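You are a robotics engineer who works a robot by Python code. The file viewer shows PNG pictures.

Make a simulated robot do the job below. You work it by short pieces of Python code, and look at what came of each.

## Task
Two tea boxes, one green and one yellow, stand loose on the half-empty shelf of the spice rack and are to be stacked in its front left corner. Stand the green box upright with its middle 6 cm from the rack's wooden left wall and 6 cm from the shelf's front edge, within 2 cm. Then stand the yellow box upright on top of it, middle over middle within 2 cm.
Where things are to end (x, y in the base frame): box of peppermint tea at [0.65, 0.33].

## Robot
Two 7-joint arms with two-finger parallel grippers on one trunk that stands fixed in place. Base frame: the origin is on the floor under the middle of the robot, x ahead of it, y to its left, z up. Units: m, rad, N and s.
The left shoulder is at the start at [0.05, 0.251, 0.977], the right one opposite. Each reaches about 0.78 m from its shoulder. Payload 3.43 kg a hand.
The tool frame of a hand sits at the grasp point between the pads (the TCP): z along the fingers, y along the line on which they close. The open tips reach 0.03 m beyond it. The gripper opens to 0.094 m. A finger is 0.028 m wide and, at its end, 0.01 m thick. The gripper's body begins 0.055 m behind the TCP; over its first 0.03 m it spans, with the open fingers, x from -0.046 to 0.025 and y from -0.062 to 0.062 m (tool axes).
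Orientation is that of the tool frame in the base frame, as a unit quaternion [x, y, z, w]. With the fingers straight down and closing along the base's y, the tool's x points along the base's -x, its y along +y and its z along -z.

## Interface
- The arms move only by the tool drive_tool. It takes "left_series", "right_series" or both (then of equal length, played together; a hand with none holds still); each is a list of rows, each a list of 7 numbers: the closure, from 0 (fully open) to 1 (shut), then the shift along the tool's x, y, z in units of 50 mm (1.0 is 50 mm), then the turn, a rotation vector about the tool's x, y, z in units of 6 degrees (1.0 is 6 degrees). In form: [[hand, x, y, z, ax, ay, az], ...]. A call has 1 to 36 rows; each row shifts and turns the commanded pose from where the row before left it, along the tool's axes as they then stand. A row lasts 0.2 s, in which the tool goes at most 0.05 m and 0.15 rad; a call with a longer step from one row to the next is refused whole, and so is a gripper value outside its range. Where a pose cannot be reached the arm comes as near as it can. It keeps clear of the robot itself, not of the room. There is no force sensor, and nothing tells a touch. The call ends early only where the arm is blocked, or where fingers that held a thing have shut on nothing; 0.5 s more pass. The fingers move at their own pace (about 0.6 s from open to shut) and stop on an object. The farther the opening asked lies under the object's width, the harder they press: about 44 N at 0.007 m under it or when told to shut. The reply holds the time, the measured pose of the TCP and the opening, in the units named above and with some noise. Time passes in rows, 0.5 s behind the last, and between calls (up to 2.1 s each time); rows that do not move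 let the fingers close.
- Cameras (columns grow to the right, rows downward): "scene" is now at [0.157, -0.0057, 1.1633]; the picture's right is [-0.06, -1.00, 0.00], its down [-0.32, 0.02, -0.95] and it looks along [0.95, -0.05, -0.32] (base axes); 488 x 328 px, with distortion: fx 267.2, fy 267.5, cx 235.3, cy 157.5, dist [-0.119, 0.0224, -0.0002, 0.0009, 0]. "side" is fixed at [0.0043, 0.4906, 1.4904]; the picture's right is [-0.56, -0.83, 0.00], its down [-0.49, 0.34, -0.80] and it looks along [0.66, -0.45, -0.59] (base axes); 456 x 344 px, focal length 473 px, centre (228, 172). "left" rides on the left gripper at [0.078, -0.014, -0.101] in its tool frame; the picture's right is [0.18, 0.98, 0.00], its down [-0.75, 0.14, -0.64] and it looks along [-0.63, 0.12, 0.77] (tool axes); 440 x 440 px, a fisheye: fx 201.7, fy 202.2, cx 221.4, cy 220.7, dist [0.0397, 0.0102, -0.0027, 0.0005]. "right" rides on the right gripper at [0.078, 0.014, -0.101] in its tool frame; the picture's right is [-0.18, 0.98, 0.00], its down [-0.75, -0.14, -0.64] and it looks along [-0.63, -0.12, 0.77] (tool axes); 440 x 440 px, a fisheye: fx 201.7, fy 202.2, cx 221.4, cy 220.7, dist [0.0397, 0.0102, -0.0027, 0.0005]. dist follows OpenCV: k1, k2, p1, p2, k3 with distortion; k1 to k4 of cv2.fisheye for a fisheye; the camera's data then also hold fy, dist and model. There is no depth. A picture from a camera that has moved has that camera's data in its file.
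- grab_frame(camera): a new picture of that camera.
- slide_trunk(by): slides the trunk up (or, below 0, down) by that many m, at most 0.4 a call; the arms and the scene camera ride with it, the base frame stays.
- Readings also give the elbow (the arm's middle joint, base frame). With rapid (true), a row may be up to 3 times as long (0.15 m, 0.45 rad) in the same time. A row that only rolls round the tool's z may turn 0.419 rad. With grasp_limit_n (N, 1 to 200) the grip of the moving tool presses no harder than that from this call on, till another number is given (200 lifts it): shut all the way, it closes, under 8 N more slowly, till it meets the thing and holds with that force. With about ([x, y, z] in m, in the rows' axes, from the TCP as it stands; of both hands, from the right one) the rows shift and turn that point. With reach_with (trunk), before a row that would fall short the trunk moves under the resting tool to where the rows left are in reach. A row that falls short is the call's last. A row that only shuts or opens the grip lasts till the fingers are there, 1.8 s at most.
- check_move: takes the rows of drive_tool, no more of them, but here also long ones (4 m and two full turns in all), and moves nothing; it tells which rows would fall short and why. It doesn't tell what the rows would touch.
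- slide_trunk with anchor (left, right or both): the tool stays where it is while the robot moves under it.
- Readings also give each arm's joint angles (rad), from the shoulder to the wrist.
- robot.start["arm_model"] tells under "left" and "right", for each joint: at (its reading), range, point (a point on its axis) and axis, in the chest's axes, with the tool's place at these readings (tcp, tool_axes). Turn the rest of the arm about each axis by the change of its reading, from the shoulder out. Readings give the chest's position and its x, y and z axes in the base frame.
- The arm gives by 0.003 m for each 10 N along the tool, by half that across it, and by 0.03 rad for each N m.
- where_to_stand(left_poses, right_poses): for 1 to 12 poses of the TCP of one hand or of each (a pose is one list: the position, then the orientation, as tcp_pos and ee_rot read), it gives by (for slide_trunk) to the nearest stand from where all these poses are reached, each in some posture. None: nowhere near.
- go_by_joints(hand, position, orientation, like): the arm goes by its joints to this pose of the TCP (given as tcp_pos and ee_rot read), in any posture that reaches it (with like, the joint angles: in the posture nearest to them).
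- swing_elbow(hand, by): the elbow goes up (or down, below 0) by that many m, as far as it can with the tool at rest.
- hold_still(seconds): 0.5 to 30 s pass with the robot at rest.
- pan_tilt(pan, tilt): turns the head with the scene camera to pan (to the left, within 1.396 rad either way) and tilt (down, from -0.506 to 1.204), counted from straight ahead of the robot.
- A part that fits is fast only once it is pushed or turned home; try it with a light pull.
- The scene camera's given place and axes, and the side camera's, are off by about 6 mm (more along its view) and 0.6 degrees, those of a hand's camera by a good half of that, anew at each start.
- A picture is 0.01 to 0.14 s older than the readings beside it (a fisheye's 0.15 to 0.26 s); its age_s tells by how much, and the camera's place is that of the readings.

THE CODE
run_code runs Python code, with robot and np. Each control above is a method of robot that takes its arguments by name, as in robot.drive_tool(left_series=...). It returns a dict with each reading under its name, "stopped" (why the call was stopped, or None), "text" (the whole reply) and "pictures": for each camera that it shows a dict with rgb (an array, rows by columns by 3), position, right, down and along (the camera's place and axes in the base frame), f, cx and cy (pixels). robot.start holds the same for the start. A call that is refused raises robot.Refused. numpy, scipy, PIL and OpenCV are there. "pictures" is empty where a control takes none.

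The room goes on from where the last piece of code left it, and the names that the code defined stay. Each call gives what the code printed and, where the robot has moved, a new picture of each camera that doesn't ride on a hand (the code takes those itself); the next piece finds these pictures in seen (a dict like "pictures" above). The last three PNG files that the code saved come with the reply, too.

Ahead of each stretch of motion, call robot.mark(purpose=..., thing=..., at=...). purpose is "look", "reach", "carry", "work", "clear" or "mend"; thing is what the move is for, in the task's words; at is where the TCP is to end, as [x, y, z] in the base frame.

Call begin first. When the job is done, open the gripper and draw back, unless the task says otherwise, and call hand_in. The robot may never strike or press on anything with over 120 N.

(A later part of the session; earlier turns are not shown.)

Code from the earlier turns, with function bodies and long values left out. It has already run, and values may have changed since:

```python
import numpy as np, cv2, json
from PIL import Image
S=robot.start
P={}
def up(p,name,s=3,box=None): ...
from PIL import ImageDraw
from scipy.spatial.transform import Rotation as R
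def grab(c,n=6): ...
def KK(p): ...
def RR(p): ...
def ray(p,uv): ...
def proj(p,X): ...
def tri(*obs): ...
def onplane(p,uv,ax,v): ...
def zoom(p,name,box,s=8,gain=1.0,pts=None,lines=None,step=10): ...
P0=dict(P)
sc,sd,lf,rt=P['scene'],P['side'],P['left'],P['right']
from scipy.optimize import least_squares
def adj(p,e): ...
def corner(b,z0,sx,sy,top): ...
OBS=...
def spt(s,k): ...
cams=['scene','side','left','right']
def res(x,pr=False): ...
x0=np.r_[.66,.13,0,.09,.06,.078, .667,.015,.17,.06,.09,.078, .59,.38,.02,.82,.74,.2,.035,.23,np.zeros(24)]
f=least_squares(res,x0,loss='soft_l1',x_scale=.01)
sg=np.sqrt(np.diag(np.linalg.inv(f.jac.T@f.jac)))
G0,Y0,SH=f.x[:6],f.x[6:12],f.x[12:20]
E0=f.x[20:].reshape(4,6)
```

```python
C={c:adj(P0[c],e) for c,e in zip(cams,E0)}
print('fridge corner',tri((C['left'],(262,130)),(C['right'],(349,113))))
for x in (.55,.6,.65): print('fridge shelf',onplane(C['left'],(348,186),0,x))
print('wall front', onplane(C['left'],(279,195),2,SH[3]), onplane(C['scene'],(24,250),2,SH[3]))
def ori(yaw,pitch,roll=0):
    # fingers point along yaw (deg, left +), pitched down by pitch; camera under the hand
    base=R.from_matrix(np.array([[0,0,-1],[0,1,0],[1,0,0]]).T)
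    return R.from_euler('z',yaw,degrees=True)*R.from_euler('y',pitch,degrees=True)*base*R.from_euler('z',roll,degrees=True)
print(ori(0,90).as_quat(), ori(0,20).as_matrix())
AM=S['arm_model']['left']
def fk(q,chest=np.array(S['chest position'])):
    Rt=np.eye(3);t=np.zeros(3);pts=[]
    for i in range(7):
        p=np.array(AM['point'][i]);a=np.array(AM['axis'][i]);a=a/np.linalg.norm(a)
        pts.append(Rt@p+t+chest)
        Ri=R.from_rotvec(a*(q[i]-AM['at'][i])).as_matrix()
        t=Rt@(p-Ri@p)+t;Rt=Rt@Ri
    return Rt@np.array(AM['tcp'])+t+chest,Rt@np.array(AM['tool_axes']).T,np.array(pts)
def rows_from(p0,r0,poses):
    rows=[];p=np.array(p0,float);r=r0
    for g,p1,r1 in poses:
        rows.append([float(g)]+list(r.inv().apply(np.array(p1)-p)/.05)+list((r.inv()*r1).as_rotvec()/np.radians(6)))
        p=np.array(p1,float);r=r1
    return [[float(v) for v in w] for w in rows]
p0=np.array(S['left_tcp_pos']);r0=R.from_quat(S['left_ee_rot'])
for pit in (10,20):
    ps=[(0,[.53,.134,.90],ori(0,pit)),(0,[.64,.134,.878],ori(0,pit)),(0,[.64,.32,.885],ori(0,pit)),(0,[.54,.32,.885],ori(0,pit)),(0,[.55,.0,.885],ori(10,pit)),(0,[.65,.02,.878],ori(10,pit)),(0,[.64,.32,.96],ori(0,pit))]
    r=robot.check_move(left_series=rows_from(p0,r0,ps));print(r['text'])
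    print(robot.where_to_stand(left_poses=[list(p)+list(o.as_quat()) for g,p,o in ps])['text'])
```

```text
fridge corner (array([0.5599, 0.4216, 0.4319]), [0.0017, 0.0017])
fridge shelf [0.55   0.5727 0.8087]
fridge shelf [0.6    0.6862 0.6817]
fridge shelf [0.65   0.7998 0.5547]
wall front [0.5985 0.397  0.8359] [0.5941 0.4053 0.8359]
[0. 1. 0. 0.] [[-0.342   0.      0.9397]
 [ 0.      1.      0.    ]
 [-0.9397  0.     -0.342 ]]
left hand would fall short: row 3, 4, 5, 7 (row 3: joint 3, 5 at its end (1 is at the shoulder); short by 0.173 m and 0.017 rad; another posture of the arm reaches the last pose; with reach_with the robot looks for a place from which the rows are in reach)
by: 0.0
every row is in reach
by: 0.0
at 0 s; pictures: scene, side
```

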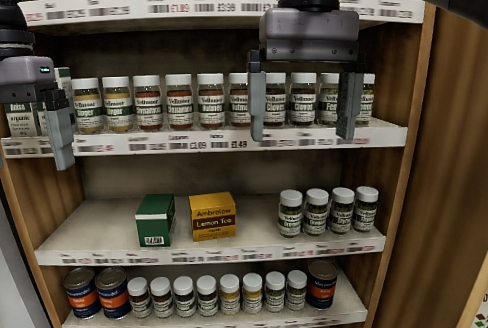

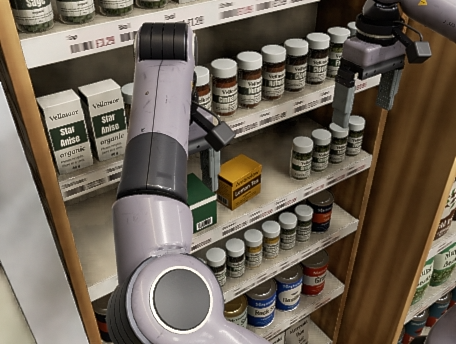

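```python
RG=np.array(AM['range']);q0=np.array(S['left_joint angles'])
def ik(p,r,qi,dz=0,fix=None,w=.003):
    ch=np.array(S['chest position'])+[0,0,dz]
    def e(q):
        t,M,pts=fk(q,ch)
        out=[t-p,.2*(R.from_matrix(M)*r.inv()).as_rotvec(),w*(q-qi)]
        if fix is not None: out.append([.1*(q[2]-fix)])
        return np.concatenate(out)
    s=least_squares(e,np.clip(qi,RG[:,0]+1e-3,RG[:,1]-1e-3),bounds=(RG[:,0],RG[:,1]))
    return s.x,np.linalg.norm(s.fun[:6]),fk(s.x,ch)[2]
from scipy.spatial.transform import Slerp
for pit in (10,20,25):
  for dz in (0,-.1,.1):
    print('pitch',pit,'dz',dz)
    ps=[(0,[.53,.134,.90],ori(0,pit)),(0,[.64,.134,.878],ori(0,pit)),(0,[.64,.32,.885],ori(0,pit)),(0,[.54,.32,.90],ori(0,pit)),(0,[.55,.0,.90],ori(10,pit)),(0,[.65,.02,.878],ori(10,pit)),(0,[.64,.32,.96],ori(0,pit)),(0,[.54,.32,.98],ori(0,pit))]
    q=q0.copy();p,r=p0,r0
    for g,p1,r1 in ps:
        sl=Slerp([0,1],R.concatenate([r,r1]))
        for s in np.linspace(0,1,7)[1:]:
            q,er,pts=ik(p+(np.array(p1)-p)*s,sl(s),q,dz)
        p,r=np.array(p1),r1
        print(p1,q.round(2),round(er,4),'elbow',pts[3].round(3))
```

```text
pitch 10 dz 0
[0.53, 0.134, 0.9] [ 2.11  0.41 -2.33  2.13 -2.86  1.36 -0.91] 0.0003 elbow [0.295 0.357 1.11 ]
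[0.64, 0.134, 0.878] [ 2.07  0.21 -2.52  1.66 -2.86  1.01 -0.77] 0.0 elbow [0.316 0.3   1.103]
[0.64, 0.32, 0.885] [ 0.58  0.4  -0.12  1.71 -2.86  0.85 -2.95] 0.0057 elbow [0.217 0.366 0.759]
[0.54, 0.32, 0.9] [ 0.34  0.35  0.07  2.14 -2.86  1.08 -3.  ] 0.003 elbow [0.16  0.354 0.721]
[0.55, 0.0, 0.9] [ 2.05 -0.13 -2.21  1.65 -2.44  1.49 -0.91] 0.0 elbow [0.315 0.196 1.102]
[0.65, 0.02, 0.878] [ 1.89 -0.13 -2.31  1.26 -2.52  1.2  -1.02] 0.0 elbow [0.332 0.197 1.057]
[0.64, 0.32, 0.96] [ 1.88  0.99 -1.92  1.73 -2.86  0.7  -1.59] 0.0002 elbow [0.222 0.49  1.025]
[0.54, 0.32, 0.98] [ 2.    1.25 -1.92  2.15 -2.8   0.88 -1.68] 0.0 elbow [0.153 0.528 1.017]
pitch 10 dz -0.1
[0.53, 0.134, 0.9] [ 2.05  0.62 -1.89  2.12 -2.68  1.37 -1.39] 0.0 elbow [0.277 0.41  0.988]
[0.64, 0.134, 0.878] [ 1.92  0.5  -1.92  1.68 -2.76  1.07 -1.43] 0.0 elbow [0.306 0.377 0.964]
[0.64, 0.32, 0.885] [ 2.    0.97 -2.02  1.72 -2.78  0.68 -1.6 ] 0.0 elbow [0.219 0.487 0.947]
[0.54, 0.32, 0.9] [ 2.15  1.23 -2.03  2.14 -2.72  0.87 -1.7 ] 0.0 elbow [0.151 0.526 0.934]
[0.55, 0.0, 0.9] [ 1.98  0.05 -1.81  1.64 -2.55  1.62 -1.33] 0.0 elbow [0.325 0.247 0.991]
[0.65, 0.02, 0.878] [ 1.87  0.03 -1.89  1.28 -2.63  1.31 -1.41] 0.0 elbow [0.336 0.241 0.959]
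[0.64, 0.32, 0.96] [ 2.14  0.94 -1.98  1.66 -2.48  0.69 -1.86] 0.0 elbow [0.214 0.481 0.974]
[0.54, 0.32, 0.98] [ 2.32  1.18 -1.96  2.05 -2.4   0.9  -1.92] 0.0 elbow [0.15  0.519 0.961]
pitch 10 dz 0.1
[0.53, 0.134, 0.9] [ 1.99  0.13 -2.57  2.   -2.86  1.44 -0.59] 0.0133 elbow [0.327 0.278 1.182]
[0.64, 0.134, 0.878] [ 1.84  0.09 -2.57  1.5  -2.86  1.09 -0.69] 0.0176 elbow [0.34  0.268 1.141]
[0.64, 0.32, 0.885] [ 0.42  0.37 -0.11  1.58 -2.86  0.56 -3.  ] 0.0097 elbow [0.18  0.356 0.831]
[0.54, 0.32, 0.9] [ 0.1   0.37  0.04  2.02 -2.86  0.72 -3.  ] 0.0093 elbow [0.097 0.359 0.803]
[0.55, 0.0, 0.9] [ 0.39  0.03 -0.41  1.75 -2.86  0.73 -3.  ] 0.1467 elbow [0.178 0.251 0.809]
[0.65, 0.02, 0.878] [ 0.64 -0.02 -0.41  1.26 -2.86  0.49 -3.  ] 0.1258 elbow [0.242 0.238 0.85 ]
[0.64, 0.32, 0.96] [ 0.53  0.36 -0.09  1.69 -2.86  0.79 -3.  ] 0.0067 elbow [0.207 0.356 0.847]
[0.54, 0.32, 0.98] [ 0.28  0.35  0.07  2.13 -2.86  1.01 -3.  ] 0.0042 elbow [0.146 0.355 0.815]
pitch 20 dz 0
[0.53, 0.134, 0.9] [ 1.86  0.61 -1.94  2.11 -2.72  1.35 -1.34] 0.0 elbow [0.295 0.406 1.045]
[0.64, 0.134, 0.878] [ 1.77  0.48 -1.95  1.63 -2.74  1.04 -1.42] 0.0 elbow [0.318 0.371 1.024]
[0.64, 0.32, 0.885] [ 1.86  0.94 -2.05  1.69 -2.77  0.66 -1.59] 0.0 elbow [0.233 0.482 1.022]
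[0.54, 0.32, 0.9] [ 1.96  1.22 -2.07  2.13 -2.78  0.86 -1.64] 0.0 elbow [0.164 0.524 1.015]
[0.55, 0.0, 0.9] [ 1.78  0.05 -1.83  1.63 -2.58  1.6  -1.29] 0.0 elbow [0.342 0.248 1.033]
[0.65, 0.02, 0.878] [ 1.69  0.02 -1.88  1.24 -2.62  1.28 -1.41] 0.0 elbow [0.346 0.239 1.008]
[0.64, 0.32, 0.96] [ 1.98  0.95 -1.97  1.68 -2.47  0.7  -1.87] 0.0 elbow [0.224 0.483 1.045]
[0.54, 0.32, 0.98] [ 2.12  1.21 -1.96  2.1  -2.45  0.91 -1.89] 0.0 elbow [0.157 0.524 1.034]
pitch 20 dz -0.1
[0.53, 0.134, 0.9] [ 2.11  0.62 -1.86  2.06 -2.41  1.31 -1.49] 0.0 elbow [0.27  0.408 1.003]
[0.64, 0.134, 0.878] [ 1.97  0.48 -1.9   1.62 -2.47  1.03 -1.61] 0.0 elbow [0.303 0.373 0.978]
[0.64, 0.32, 0.885] [ 2.05  0.94 -1.99  1.66 -2.38  0.71 -1.92] 0.0 elbow [0.222 0.481 0.958]
[0.54, 0.32, 0.9] [ 2.2   1.2  -1.98  2.08 -2.37  0.92 -1.93] 0.0 elbow [0.156 0.522 0.945]
[0.55, 0.0, 0.9] [ 2.05  0.06 -1.8   1.59 -2.31  1.54 -1.38] 0.0 elbow [0.316 0.248 1.01 ]
[0.65, 0.02, 0.878] [ 1.92  0.02 -1.88  1.22 -2.38  1.26 -1.53] 0.0 elbow [0.331 0.238 0.975]
[0.64, 0.32, 0.96] [ 2.15  0.9  -1.91  1.57 -2.12  0.78 -2.16] 0.0 elbow [0.22  0.473 0.981]
[0.54, 0.32, 0.98] [ 2.31  1.13 -1.87  1.95 -2.11  1.   -2.12] 0.0 elbow [0.159 0.512 0.971]
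pitch 20 dz 0.1
[0.53, 0.134, 0.9] [ 1.97  0.31 -2.45  2.03 -2.86  1.28 -0.79] 0.0004 elbow [0.32  0.33  1.174]
[0.64, 0.134, 0.878] [ 1.85  0.21 -2.48  1.54 -2.85  0.94 -0.83] 0.0 elbow [0.336 0.3   1.143]
[0.64, 0.32, 0.885] [ 0.52  0.5  -0.28  1.59 -2.86  0.78 -2.79] 0.0048 elbow [0.197 0.39  0.858]
[0.54, 0.32, 0.9] [ 0.19  0.36  0.04  2.04 -2.86  1.   -3.  ] 0.0046 elbow [0.122 0.356 0.808]
[0.55, 0.0, 0.9] [ 1.83 -0.14 -2.24  1.56 -2.47  1.42 -0.9 ] 0.0 elbow [0.336 0.195 1.14 ]
[0.65, 0.02, 0.878] [ 1.69 -0.15 -2.31  1.12 -2.51  1.11 -1.06] 0.0 elbow [0.341 0.193 1.098]
[0.64, 0.32, 0.96] [ 1.79  0.94 -2.05  1.68 -2.86  0.66 -1.51] 0.0 elbow [0.237 0.48  1.111]
[0.54, 0.32, 0.98] [ 1.83  1.22 -1.99  2.12 -2.86  0.86 -1.62] 0.0 elbow [0.166 0.525 1.1  ]
pitch 25 dz 0
[0.53, 0.134, 0.9] [ 1.9   0.61 -1.92  2.08 -2.59  1.31 -1.39] 0.0 elbow [0.293 0.406 1.053]
[0.64, 0.134, 0.878] [ 1.79  0.47 -1.94  1.61 -2.59  1.01 -1.52] 0.0 elbow [0.318 0.37  1.031]
[0.64, 0.32, 0.885] [ 1.89  0.93 -2.05  1.66 -2.56  0.66 -1.76] 0.0 elbow [0.235 0.479 1.028]
[0.54, 0.32, 0.9] [ 2.    1.2  -2.05  2.1  -2.6   0.87 -1.76] 0.0 elbow [0.166 0.522 1.02 ]
[0.55, 0.0, 0.9] [ 1.82  0.06 -1.83  1.61 -2.45  1.56 -1.31] 0.0 elbow [0.34  0.249 1.045]
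[0.65, 0.02, 0.878] [ 1.72  0.02 -1.87  1.21 -2.5   1.25 -1.47] 0.0 elbow [0.345 0.238 1.017]
[0.64, 0.32, 0.96] [ 1.99  0.93 -1.95  1.64 -2.29  0.74 -2.02] 0.0 elbow [0.227 0.48  1.049]
[0.54, 0.32, 0.98] [ 2.13  1.19 -1.92  2.06 -2.29  0.95 -1.99] 0.0 elbow [0.161 0.521 1.039]
pitch 25 dz -0.1
[0.53, 0.134, 0.9] [ 2.14  0.61 -1.85  2.02 -2.28  1.28 -1.56] 0.0 elbow [0.267 0.406 1.01 ]
[0.64, 0.134, 0.878] [ 1.99  0.47 -1.89  1.57 -2.32  1.03 -1.71] 0.0 elbow [0.302 0.369 0.984]
[0.64, 0.32, 0.885] [ 2.06  0.92 -1.97  1.62 -2.2   0.75 -2.08] 0.0 elbow [0.225 0.477 0.962]
[0.54, 0.32, 0.9] [ 2.2   1.17 -1.95  2.04 -2.22  0.96 -2.03] 0.0 elbow [0.16  0.518 0.95 ]
[0.55, 0.0, 0.9] [ 2.07  0.06 -1.8   1.55 -2.2   1.5  -1.42] 0.0 elbow [0.313 0.248 1.017]
[0.65, 0.02, 0.878] [ 1.94  0.01 -1.87  1.17 -2.26  1.24 -1.61] 0.0 elbow [0.329 0.235 0.98 ]
[0.64, 0.32, 0.96] [ 2.13  0.87 -1.86  1.51 -1.99  0.86 -2.29] 0.0 elbow [0.226 0.467 0.983]
[0.54, 0.32, 0.98] [ 2.3   1.1  -1.82  1.9  -1.99  1.07 -2.21] 0.0 elbow [0.166 0.508 0.974]
pitch 25 dz 0.1
[0.53, 0.134, 0.9] [ 1.71  0.55 -2.07  2.03 -2.86  1.31 -1.21] 0.0001 elbow [0.312 0.391 1.104]
[0.64, 0.134, 0.878] [ 1.63  0.41 -2.06  1.53 -2.82  0.97 -1.29] 0.0 elbow [0.33  0.353 1.085]
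[0.64, 0.32, 0.885] [ 1.25  0.94 -1.49  1.59 -2.85  0.68 -1.85] 0.0 elbow [0.233 0.479 1.018]
[0.54, 0.32, 0.9] [ 0.44  0.96 -0.52  2.04 -2.86  0.96 -2.27] 0.0005 elbow [0.141 0.489 0.923]
[0.55, 0.0, 0.9] [ 1.78 -0.06 -2.13  1.56 -2.47  1.42 -1.03] 0.0 elbow [0.341 0.215 1.128]
[0.65, 0.02, 0.878] [ 1.65 -0.09 -2.18  1.12 -2.49  1.11 -1.2 ] 0.0 elbow [0.344 0.207 1.091]
[0.64, 0.32, 0.96] [ 2.07  0.8  -2.42  1.66 -2.74  0.56 -1.36] 0.0 elbow [0.247 0.456 1.167]
[0.54, 0.32, 0.98] [ 2.3   1.07 -2.51  2.1  -2.75  0.77 -1.44] 0.0 elbow [0.175 0.506 1.168]
at 0 s; pictures: none, as the robot has not moved
```

```python
for x in (.55,.57,.6): print(x,'shelf1',onplane(C['left'],(348,186),0,x),'shelf2',onplane(C['left'],(422,289),0,x),onplane(C['left'],(430,311),0,x),'wall edge',onplane(C['left'],(340,223),0,x),onplane(C['left'],(420,362),0,x))
zoom(lf,'a.png',(220,0,440,440),3,1.2,step=20)
zoom(rt,'b.png',(280,0,440,220),5,1.2,step=20)
zoom(sd,'c.png',(310,0,456,140),7,1.4,step=20)
```

```text
0.55 shelf1 [0.55   0.5727 0.8087] shelf2 [0.55   0.5685 1.0957] [0.55   0.5555 1.1328] wall edge [0.55   0.4546 0.969 ] [0.55   0.4772 1.1887]
0.57 shelf1 [0.57   0.6181 0.7579] shelf2 [0.57   0.6133 1.0837] [0.57   0.5987 1.1258] wall edge [0.57   0.484  0.9398] [0.57   0.5098 1.1893]
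0.6 shelf1 [0.6    0.6862 0.6817] shelf2 [0.6    0.6806 1.0657] [0.6    0.6633 1.1153] wall edge [0.6    0.5282 0.8961] [0.6    0.5585 1.1901]
at 0 s; pictures: a.png, b.png, c.png
```

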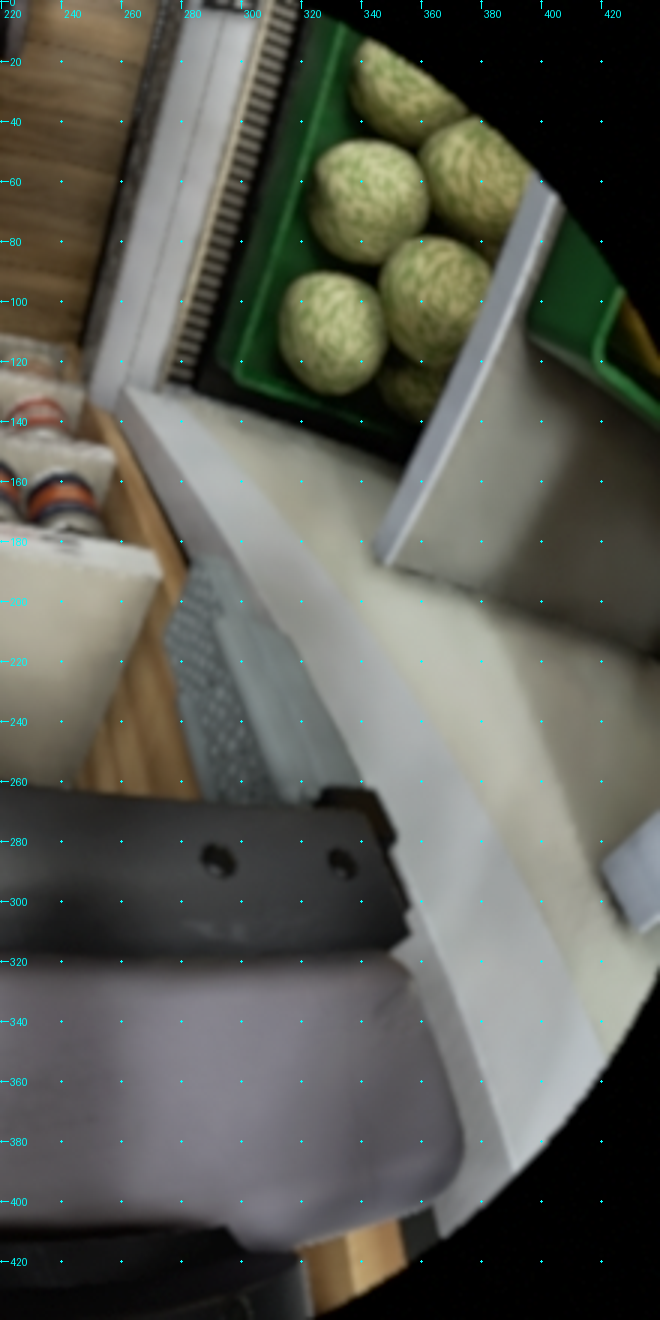

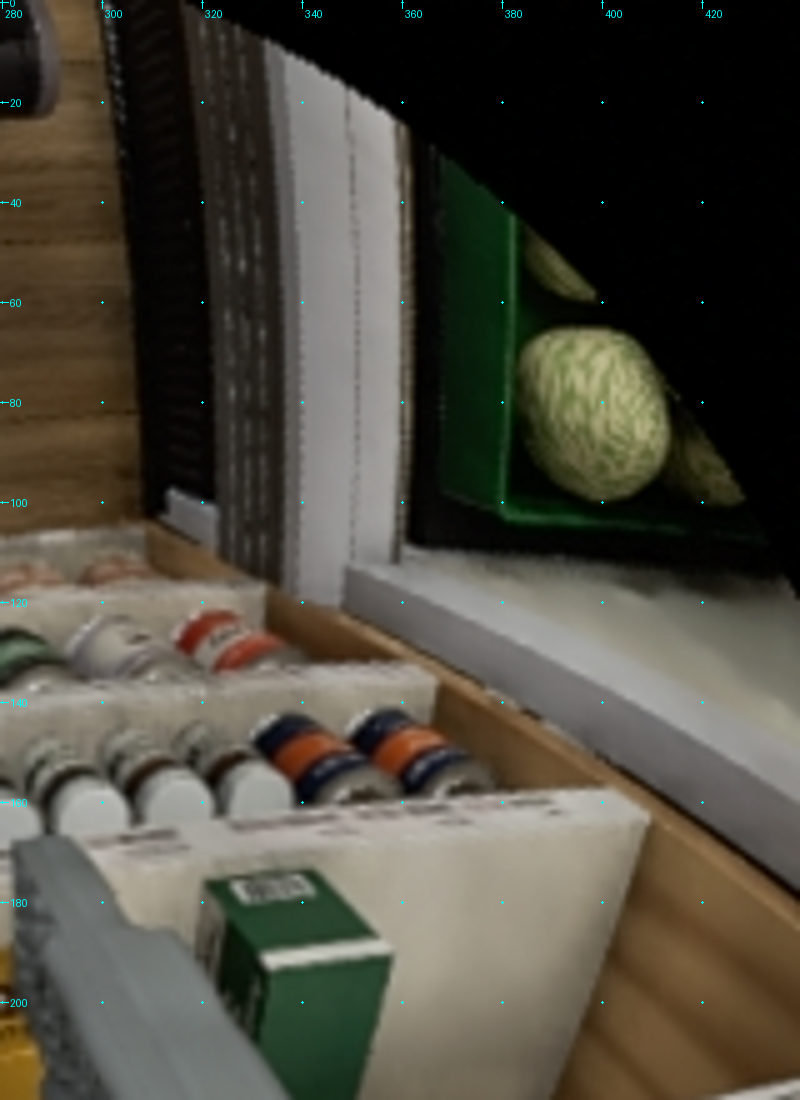

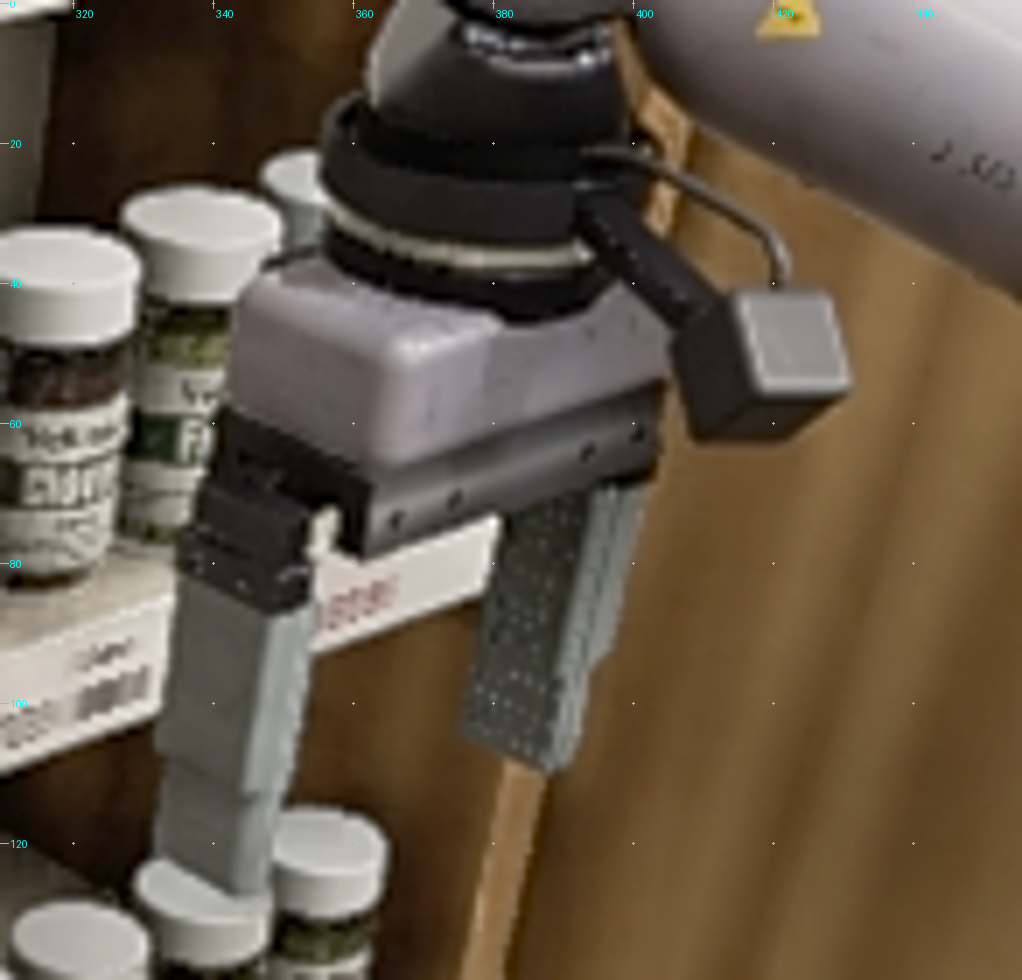

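```python
def plane(p,a,b):
    o,d1=ray(p,a);_,d2=ray(p,b);n=np.cross(d1,d2);n/=np.linalg.norm(n);return n,n@o
def hit(p,uv,pl):
    o,d=ray(p,uv);return (o+d*(pl[1]-pl[0]@o)/(pl[0]@d)).round(3)
pl=plane(C['side'],(0,195),(63,344))
print([hit(C['left'],uv,pl) for uv in [(350,215),(420,352),(300,152)]])
pl=plane(C['side'],(0,81),(92,344))
print([hit(C['left'],uv,pl) for uv in [(262,130),(390,388),(360,300)]])
print([hit(C['right'],uv,pl) for uv in [(349,113),(439,160)]])
for z in (.76,.8): print(onplane(C['left'],(348,186),2,z),onplane(C['left'],(404,65),2,z))
```

```text
[array([0.53 , 0.46 , 0.973]), array([0.539, 0.467, 1.179]), array([0.525, 0.452, 0.738])]
[array([0.545, 0.402, 0.513]), array([0.556, 0.422, 1.2  ]), array([0.552, 0.419, 1.103])]
[array([0.55 , 0.4  , 0.466]), array([0.553, 0.413, 0.902])]
[0.5692 0.6163 0.76  ] [0.228  0.6219 0.76  ]
[0.5534 0.5805 0.8   ] [0.2444 0.5856 0.8   ]
at 0 s; pictures: none, as the robot has not moved
```

```python
from scipy.interpolate import PchipInterpolator
cmd={'p':np.array(AM['tcp'])+np.array(S['chest position']),'r':R.from_matrix(np.array(AM['tool_axes']).T),'g':0.}
def path(wps,v=.03,w=.10,nmin=3):
    # wps: (closure, pos, rot); one flowing eased path through them
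    ps=np.array([cmd['p']]+[x[1] for x in wps],float);rs=R.concatenate([cmd['r']]+[x[2] for x in wps]);gs=[cmd['g']]+[x[0] for x in wps]
    d=[max(np.linalg.norm(ps[i+1]-ps[i])/v,(rs[i].inv()*rs[i+1]).magnitude()/w,.05) for i in range(len(wps))]
    T=np.r_[0,np.cumsum(d)];n=max(nmin,int(np.ceil(T[-1]*1.15)))
    u=np.arange(1,n+1)/n;s=np.clip((.35*u+.65*(3*u**2-2*u**3))*T[-1],0,T[-1])
    pi=PchipInterpolator(T,ps);sl=Slerp(T,rs)
    return [(float(np.interp(x,T,gs)),pi(x),sl(x)) for x in s]
def show(r):
    print('stopped',r['stopped'],'t',r['t'],'tcp',r['left_tcp_pos'],'cmd',cmd['p'],'roterr deg',np.degrees((R.from_quat(r['left_ee_rot'])*cmd['r'].inv()).as_rotvec()).round(2),'w',r['left_width'],'\n elbow',r['left_elbow'],'q',r['left_joint angles'],'chest',r['chest position'],'right',r['right_tcp_pos'])
def check(ps): 
    t=robot.check_move(left_series=rows_from(cmd['p'],cmd['r'],ps))['text'];print(t);return 'every row is in reach' in t
def go(ps,**k):
    global last
    last=robot.drive_tool(left_series=rows_from(cmd['p'],cmd['r'],ps),**k)
    cmd.update(g=ps[-1][0],p=np.array(ps[-1][1],float),r=ps[-1][2]);show(last);return last
pre=[.555,.134,.885]
robot.mark(purpose='reach',thing='green tea box',at=[.643,.134,.876])
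r=robot.slide_trunk(by=-.06);cmd['p']=cmd['p']+[0,0,-.06];show(r)
ps=path([(0,pre,ori(0,18))])
if check(ps): go(ps)
P1={c:grab(c) for c in cams}
zoom(P1['left'],'a.png',(0,0,440,440),3,1.3,step=20)
```

```text
stopped None t 1.3 tcp [0.4762, 0.2517, 1.028] cmd [0.4761 0.2515 1.027 ] roterr deg [ 0.01 -0.1  -0.05] w 0.0941 
 elbow [0.2582, 0.383, 1.0848] q [2.272, 0.529, -1.744, 1.089, -1.105, 2.011, -2.529] chest [-0.0007, 0.0012, 0.9162] right [0.457, -0.0915, 1.0603]
every row is in reach
stopped None t 4.8 tcp [0.5559, 0.1343, 0.8863] cmd [0.555 0.134 0.885] roterr deg [-0.04  0.14  0.25] w 0.0941 
 elbow [0.2864, 0.3943, 1.0299] q [2.054, 0.559, -2.026, 2.014, -2.606, 1.237, -1.323] chest [-0.0003, 0.0005, 0.9173] right [0.457, -0.0918, 1.0602]
at 5 s; pictures: scene, side, a.png
```

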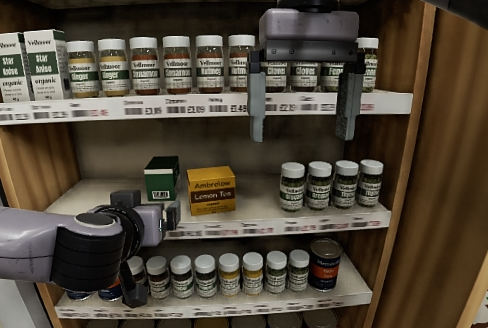

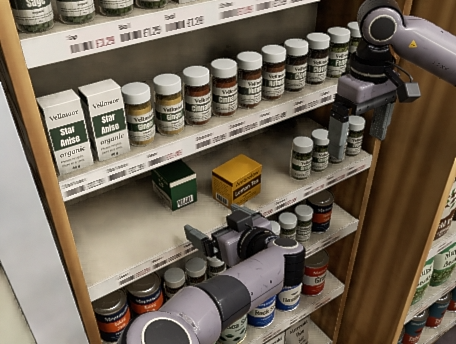

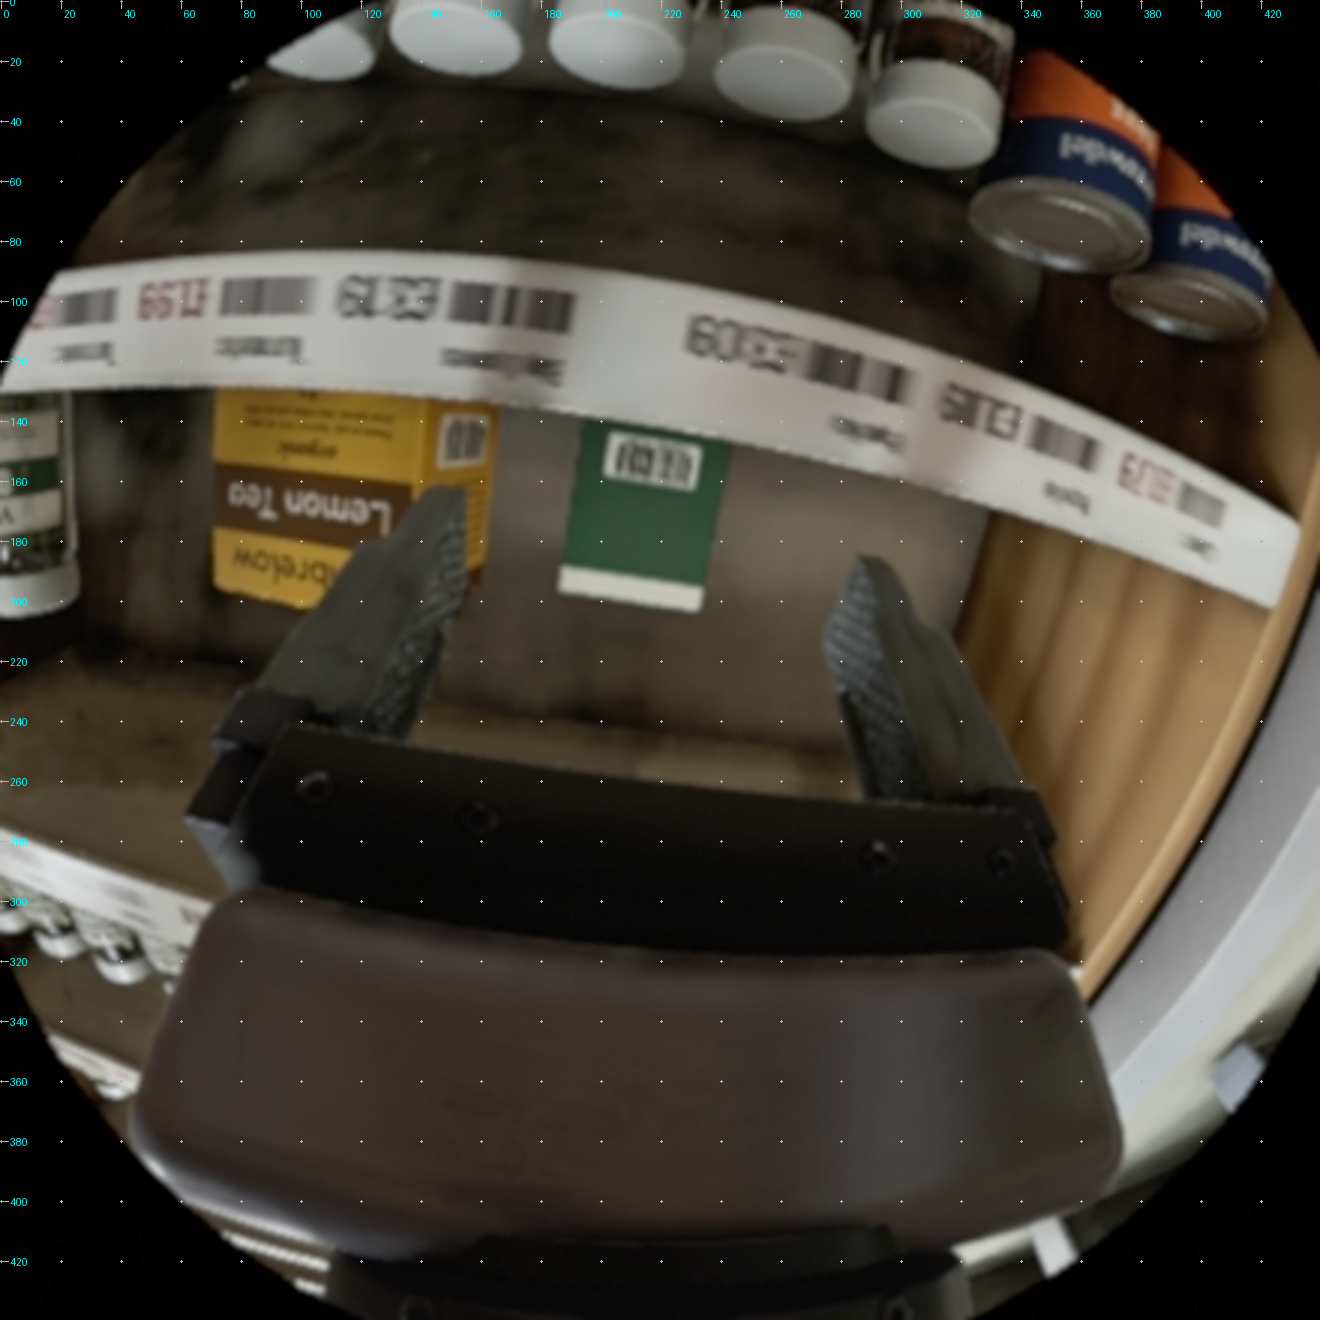

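```python
print(tri((P0['left'],(421,288)),(P1['left'],(403,358))),tri((P0['left'],(433,310)),(P1['left'],(410,370))))
zoom(P1['left'],'a.png',(60,110,260,220),7,1.4)
zoom(P1['scene'],'b.png',(130,145,250,245),10,1.4)
zoom(P1['side'],'c.png',(140,145,270,220),10,1.4)
```

```text
(array([0.5333, 0.5247, 1.1067]), [0.0023, 0.0023]) (array([0.5256, 0.5471, 1.1332]), [0.0149, 0.0149])
at 5 s; pictures: a.png, b.png, c.png
```

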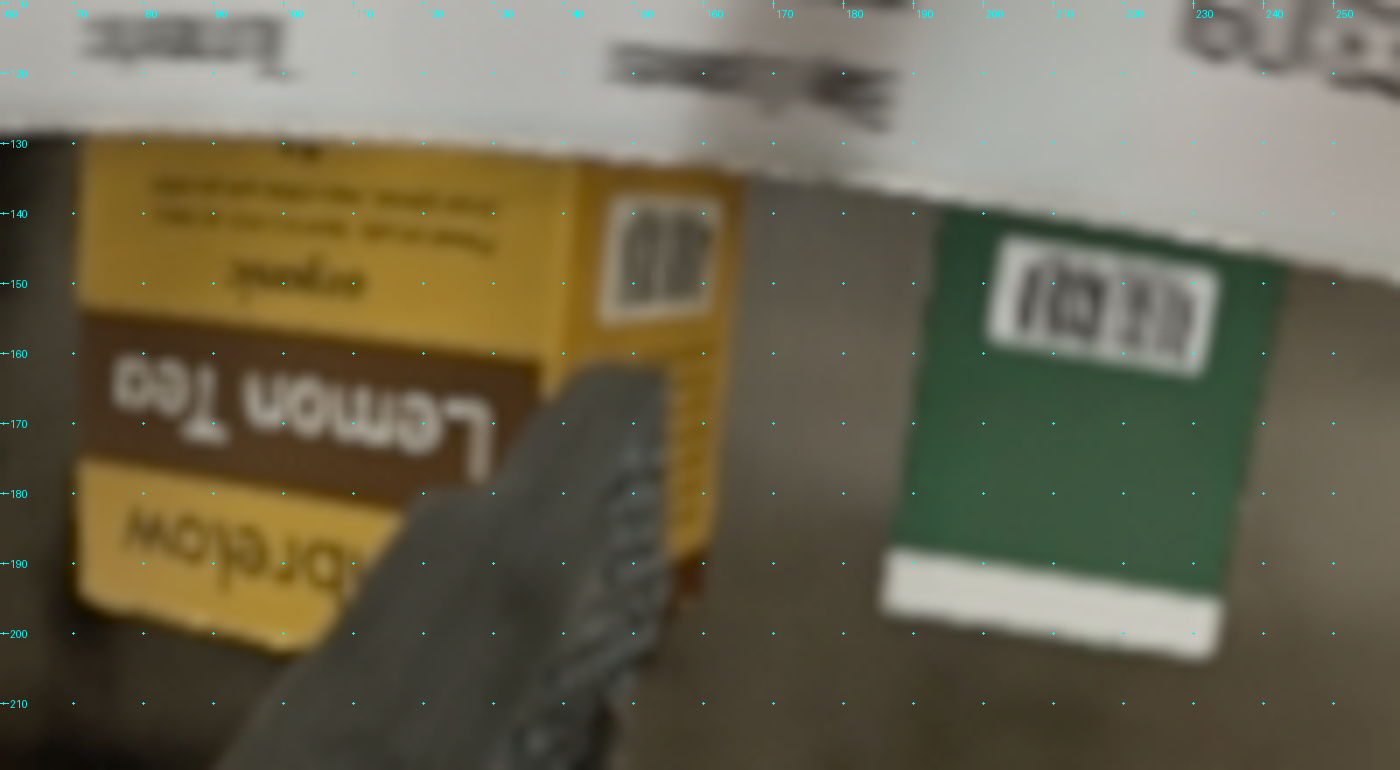

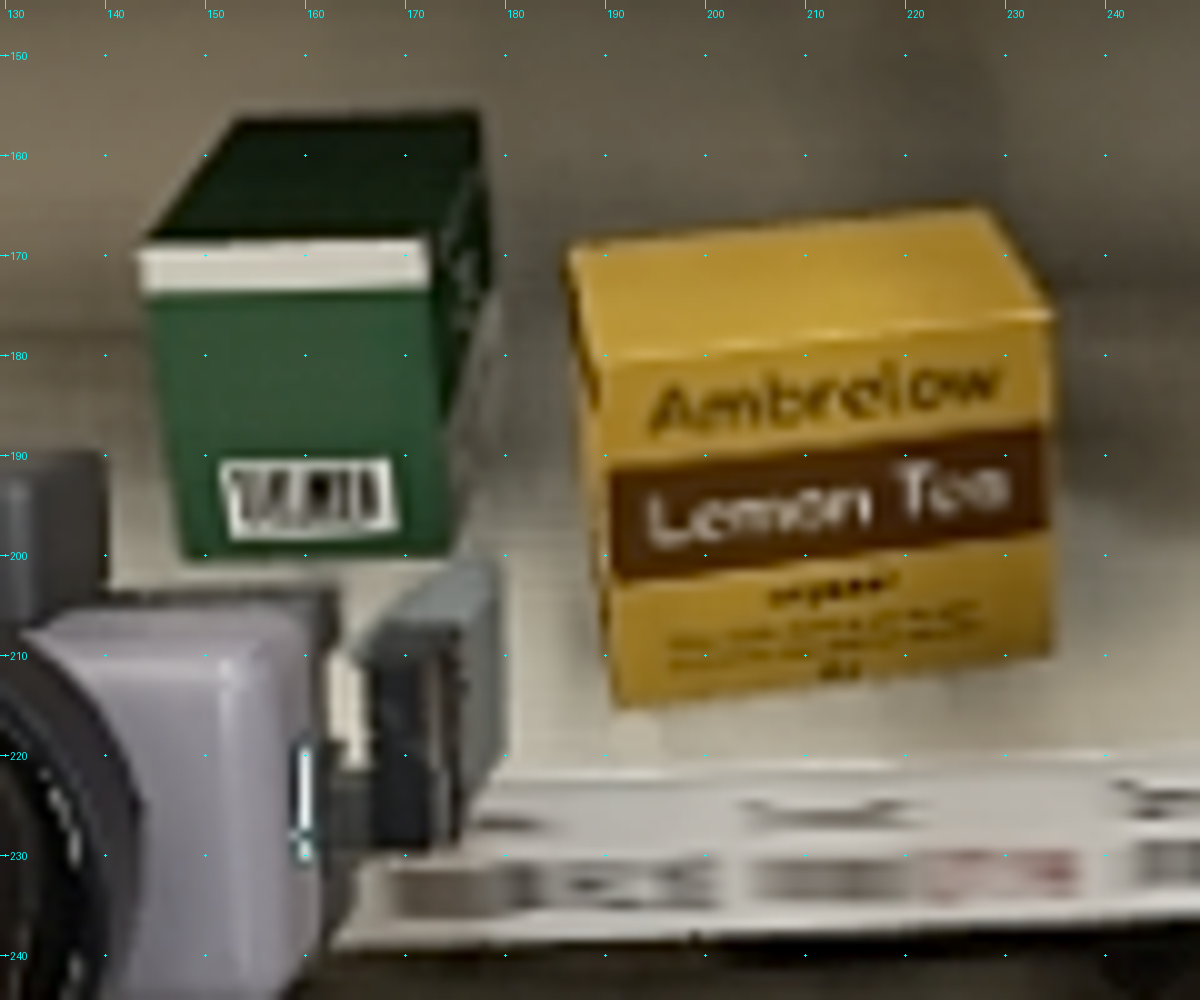

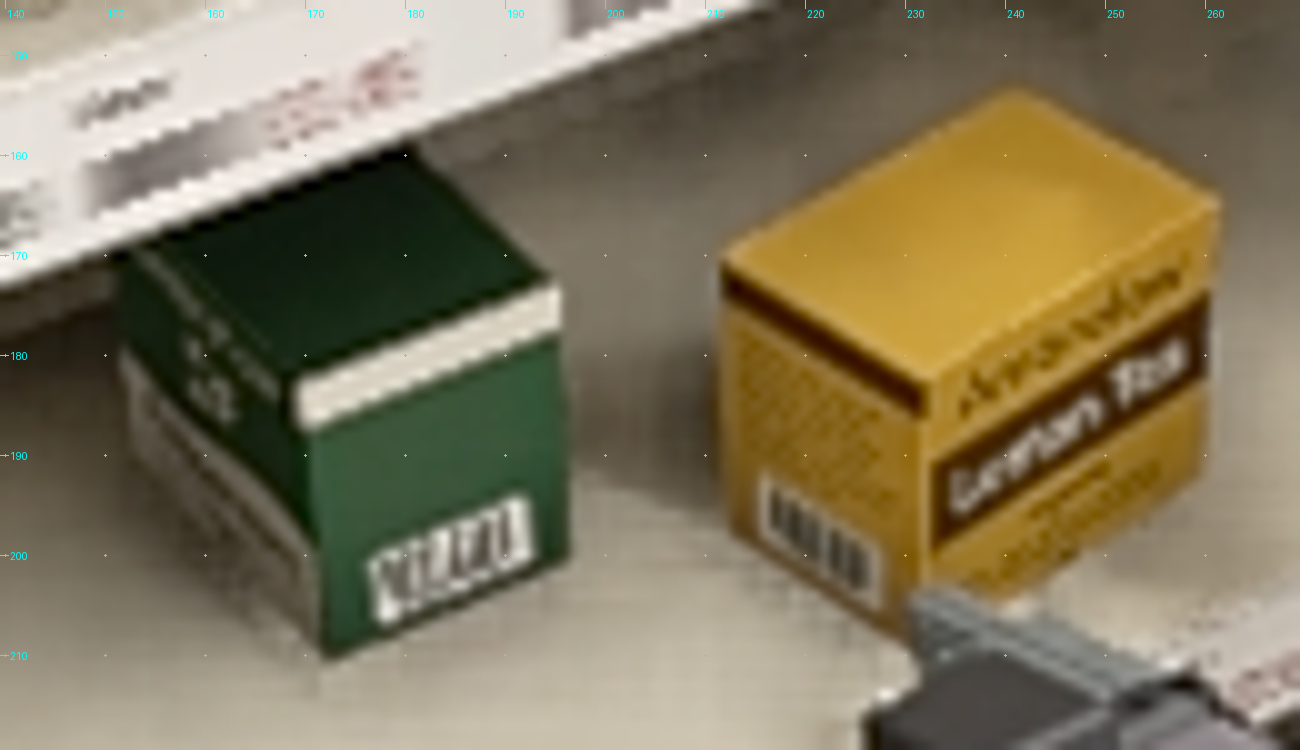

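```python
zoom(P1['left'],'a.png',(260,140,440,380),5,1.4)
zoom(P1['side'],'b.png',(30,165,130,320),7,1.2)
zoom(P1['right'],'c.png',(250,150,440,280),7,1.4)
```

```text
at 5 s; pictures: a.png, b.png, c.png
```

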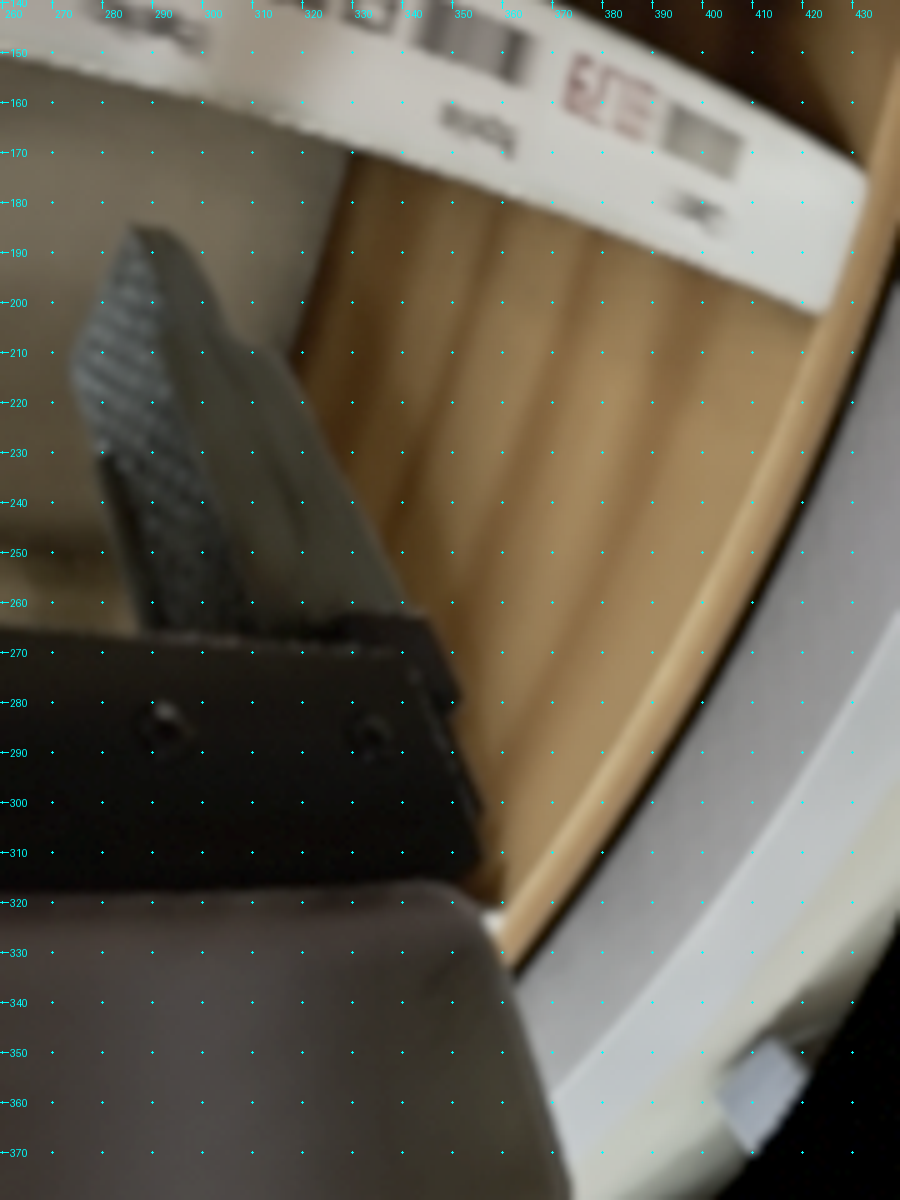

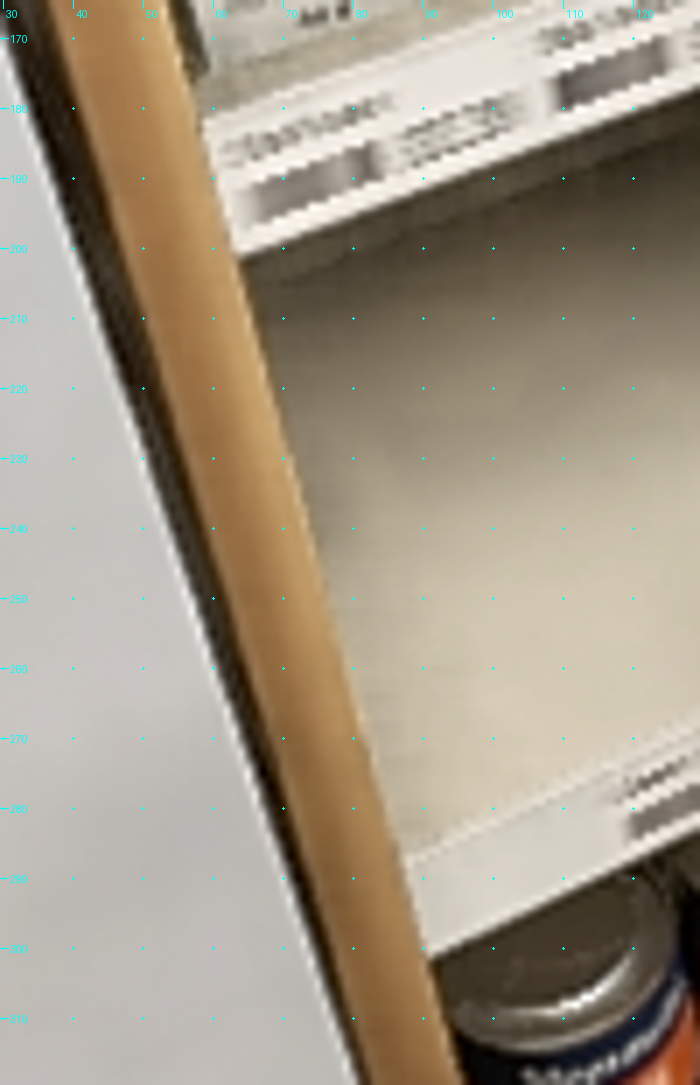

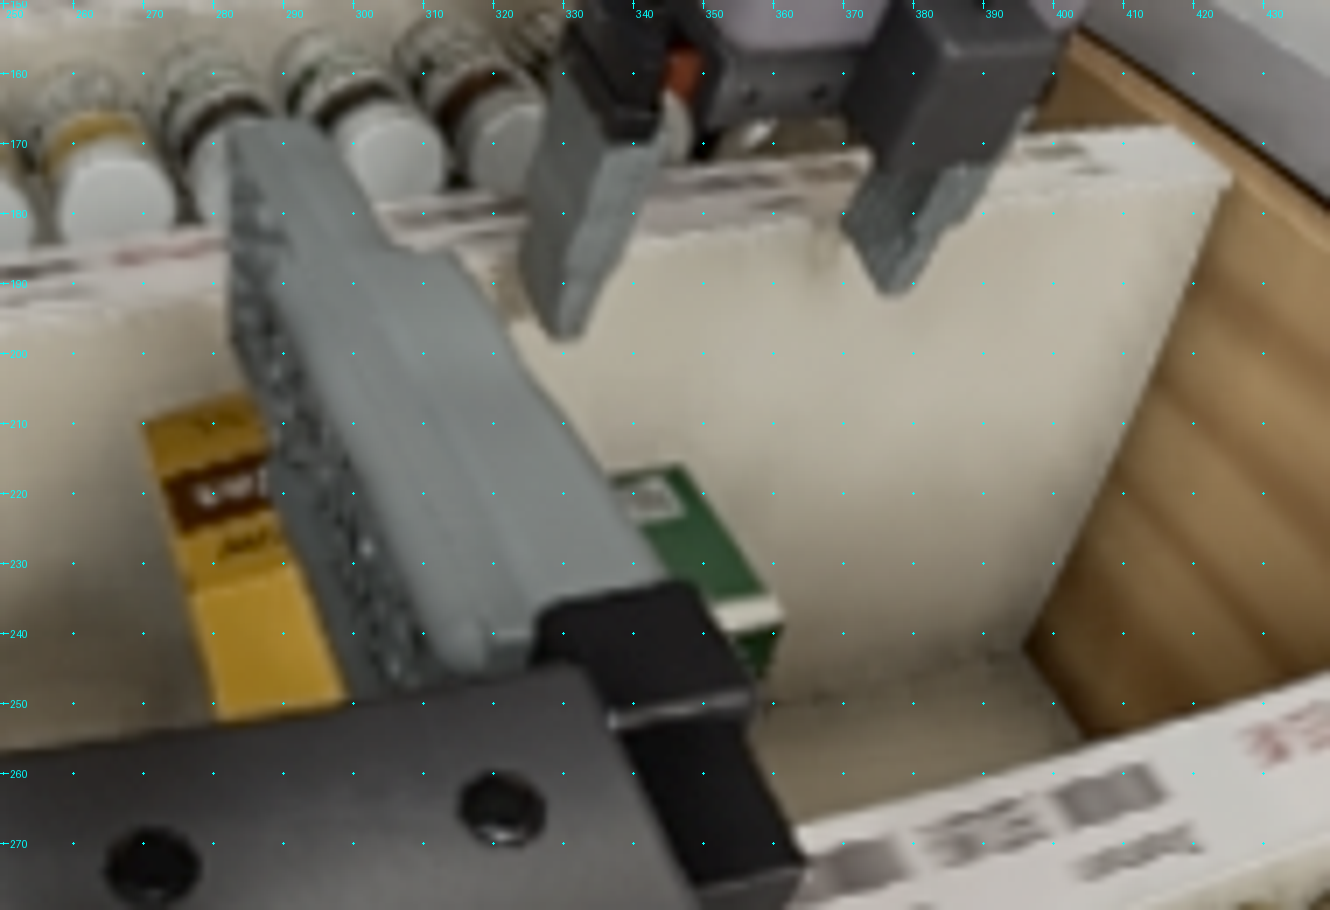

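```python
def adjc(p,e):  # mount error in the camera's own axes
    q=dict(p);M=RR(p);q['position']=p['position']+M@e[:3];q['right'],q['down'],q['along']=(M@R.from_rotvec(e[3:6]).as_matrix()).T;return q
V={0:P0,1:P1}
OB=[(0,)+o for o in OBS]+[(1,)+o for o in [
('scene','G1',(-1,1,1),(143,168.7)),('scene','G1',(-1,-1,1),(172.3,168)),('scene','G1',(1,-1,1),(177.5,155.4)),('scene','G1',(1,1,1),(153,156.3)),('scene','G1',(-1,1,0),(147.8,200.5)),('scene','G1',(-1,-1,0),(175,200.2)),
('side','G1',(-1,1,1),(169,182.7)),('side','G1',(-1,-1,1),(195.3,172.3)),('side','G1',(-1,-1,0),(196.7,200.7)),('side','G1',(-1,1,0),(171.8,210.7)),
('left','G1',(-1,-1,1),(185.2,197)),('left','G1',(-1,1,1),(233,204)),
('right','G1',(-1,1,0),(347,215.8)),('right','G1',(-1,1,1),(361.5,238.3)),
('scene','Y',(-1,1,1),(189.7,180.7)),('scene','Y',(-1,-1,1),(235,175.8)),('scene','Y',(1,-1,1),(228.3,164.9)),('scene','Y',(1,1,1),(186,168.8)),('scene','Y',(-1,1,0),(191,215.5)),('scene','Y',(-1,-1,0),(235,209.8)),
('side','Y',(1,1,1),(211.5,169.7)),('side','Y',(1,1,0),(212.3,197.5)),
('left','Y',(-1,-1,1),(70.3,196)),('left','Y',(1,1,1),(160,195)),
('right','Y',(-1,-1,0),(269.7,210)),('right','Y',(1,-1,1),(280.5,252.7)),('right','Y',(-1,-1,1),(276.5,234.7)),
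('right','S','FLt',(425.5,175.3)),('right','S','FLb',(417.3,167.5)),('right','S','BL',(396,242)),
('left','S','FLt',(424,203)),('left','S','FLb',(433.3,175)),('left','S','ULb',(360.5,321.7)),
('side','S','FLt',(87,288)),('side','S','FLb',(91,301.7)),('side','S','ULt',(57.7,182.3)),('side','S','ULb',(63.5,201.3)),
]]
# points that lie somewhere on an edge: (view, cam, obj, endA, endB, uv)
LN=[(1,'left','S','FLt','FRt',uv) for uv in [(70,128.5),(140,132),(194,139),(243,147.3),(329,169.5)]]+[(1,'left','S','FLb','FRb',uv) for uv in [(100,83),(200,89),(300,113)]]+\
[(1,'left','Y',(-1,-1,0),(-1,-1,1),(70.7,140)),(1,'left','Y',(-1,1,0),(-1,1,1),(141.5,140)),(1,'left','Y',(1,1,0),(1,1,1),(165.5,145)),(1,'left','G1',(-1,-1,0),(-1,-1,1),(193,143)),(1,'left','G1',(-1,1,0),(-1,1,1),(243,151))]
B={'G':G0[:3].copy(),'G1':G0[:3]+[.07,0,0],'Y':Y0[:3].copy()}
ZOFF={}
EXTRA=[]
def fit(pr=True):
    global DIM,SH,EC
    names=list(B);n=len(names)
    def unpack(x): return {k:x[3*i:3*i+3] for i,k in enumerate(names)},x[3*n:3*n+3],x[3*n+3:3*n+11],dict(zip(cams,x[3*n+11:].reshape(4,6)))
    def pt(b,dim,s,o,k):
        if o=='S': return spt(s,k)
        d=dim if o[0]=='G' else dim[[1,0,2]]
        return corner(np.r_[b[o],d],s[3]+ZOFF.get(o,0)*dim[2],*k)
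    def res(x,p=False):
        b,dim,s,E=unpack(x);r=[];CC={(v,c):adjc(V[v][c],E[c]) for v in V for c in V[v]}
        for v,c,o,k,uv in OB:
            d=proj(CC[v,c],pt(b,dim,s,o,k))[0]-uv;r+=list(d/.5)
            if p and np.abs(d).max()>1: print(v,c,o,k,d.round(1))
        for v,c,o,k1,k2,uv in LN:
            O,d=ray(CC[v,c],uv);nn=np.cross(pt(b,dim,s,o,k1)-O,pt(b,dim,s,o,k2)-O);e=nn@d/np.linalg.norm(nn)*CC[v,c]['f'];r.append(e/.5)
            if p and abs(e)>1: print('line',v,c,o,k1,uv,round(e,1))
        for i,c in enumerate(cams):
            f=1 if i<2 else .55;r+=list(E[c][:3]/(np.array([.004,.004,.006])*f))+list(E[c][3:]/(.007*f))
        for fn in EXTRA: r+=list(fn(b,dim,s,E))
        return np.array(r)
    x0=np.concatenate([B[k] for k in names]+[[.087,.06,.074],SH,np.zeros(24)])
    f=least_squares(res,x0,loss='soft_l1',x_scale=.01);res(f.x,pr)
    b,DIM,SH,EC=unpack(f.x);B.update(b);sb,sd_,ss,_=unpack(np.sqrt(np.diag(np.linalg.inv(f.jac.T@f.jac))))
    for k in names: print(k,b[k],sb[k])
    print('dim',DIM,sd_);print('shelf',SH,ss);print(EC)
fit()
L0,L1=adjc(P0['left'],EC['left']),adjc(P1['left'],EC['left'])
print('produce shelf',tri((L0,(421,288)),(L1,(403,358))),tri((L0,(433,310)),(L1,(410,370))))
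```

```text
0 side G (-1, -1, 1) [-0.4  1.3]
0 left G (-1, 1, 0) [1.  0.1]
0 left G (1, 1, 1) [0.7 1. ]
0 left G (-1, 1, 1) [-1.4 -0.4]
1 scene Y (-1, 1, 1) [-1.2 -0.4]
1 right Y (1, -1, 1) [0.5 1.7]
1 right S FLb [-1.8 -0.2]
G [0.646  0.134  0.0035] [0.0009 0.0018 0.0077]
G1 [0.7267 0.1313 0.0057] [0.0011 0.0019 0.0114]
Y [0.6522 0.022  0.1716] [0.0009 0.0017 0.0063]
dim [0.0867 0.0597 0.0723] [0.0006 0.0005 0.0005]
shelf [0.5901 0.3791 0.0027 0.8412 0.7139 0.2329 0.0363 0.2292] [0.001  0.0025 0.003  0.0013 0.0035 0.0021 0.0004 0.0012]
{'scene': array([-0.0041, -0.0008,  0.0044,  0.0081, -0.0027,  0.0112]), 'side': array([0.0032, 0.0003, 0.0152, 0.0019, 0.0015, 0.0028]), 'left': array([-0.0006, -0.0024,  0.0035, -0.0037,  0.0026, -0.0011]), 'right': array([ 0.0005, -0.0014, -0.0039, -0.0002, -0.0007, -0.0012])}
produce shelf (array([0.534 , 0.5233, 1.1039]), [0.0034, 0.0034]) (array([0.5263, 0.5459, 1.1304]), [0.0137, 0.0137])
at 5 s; pictures: none, as the robot has not moved
```

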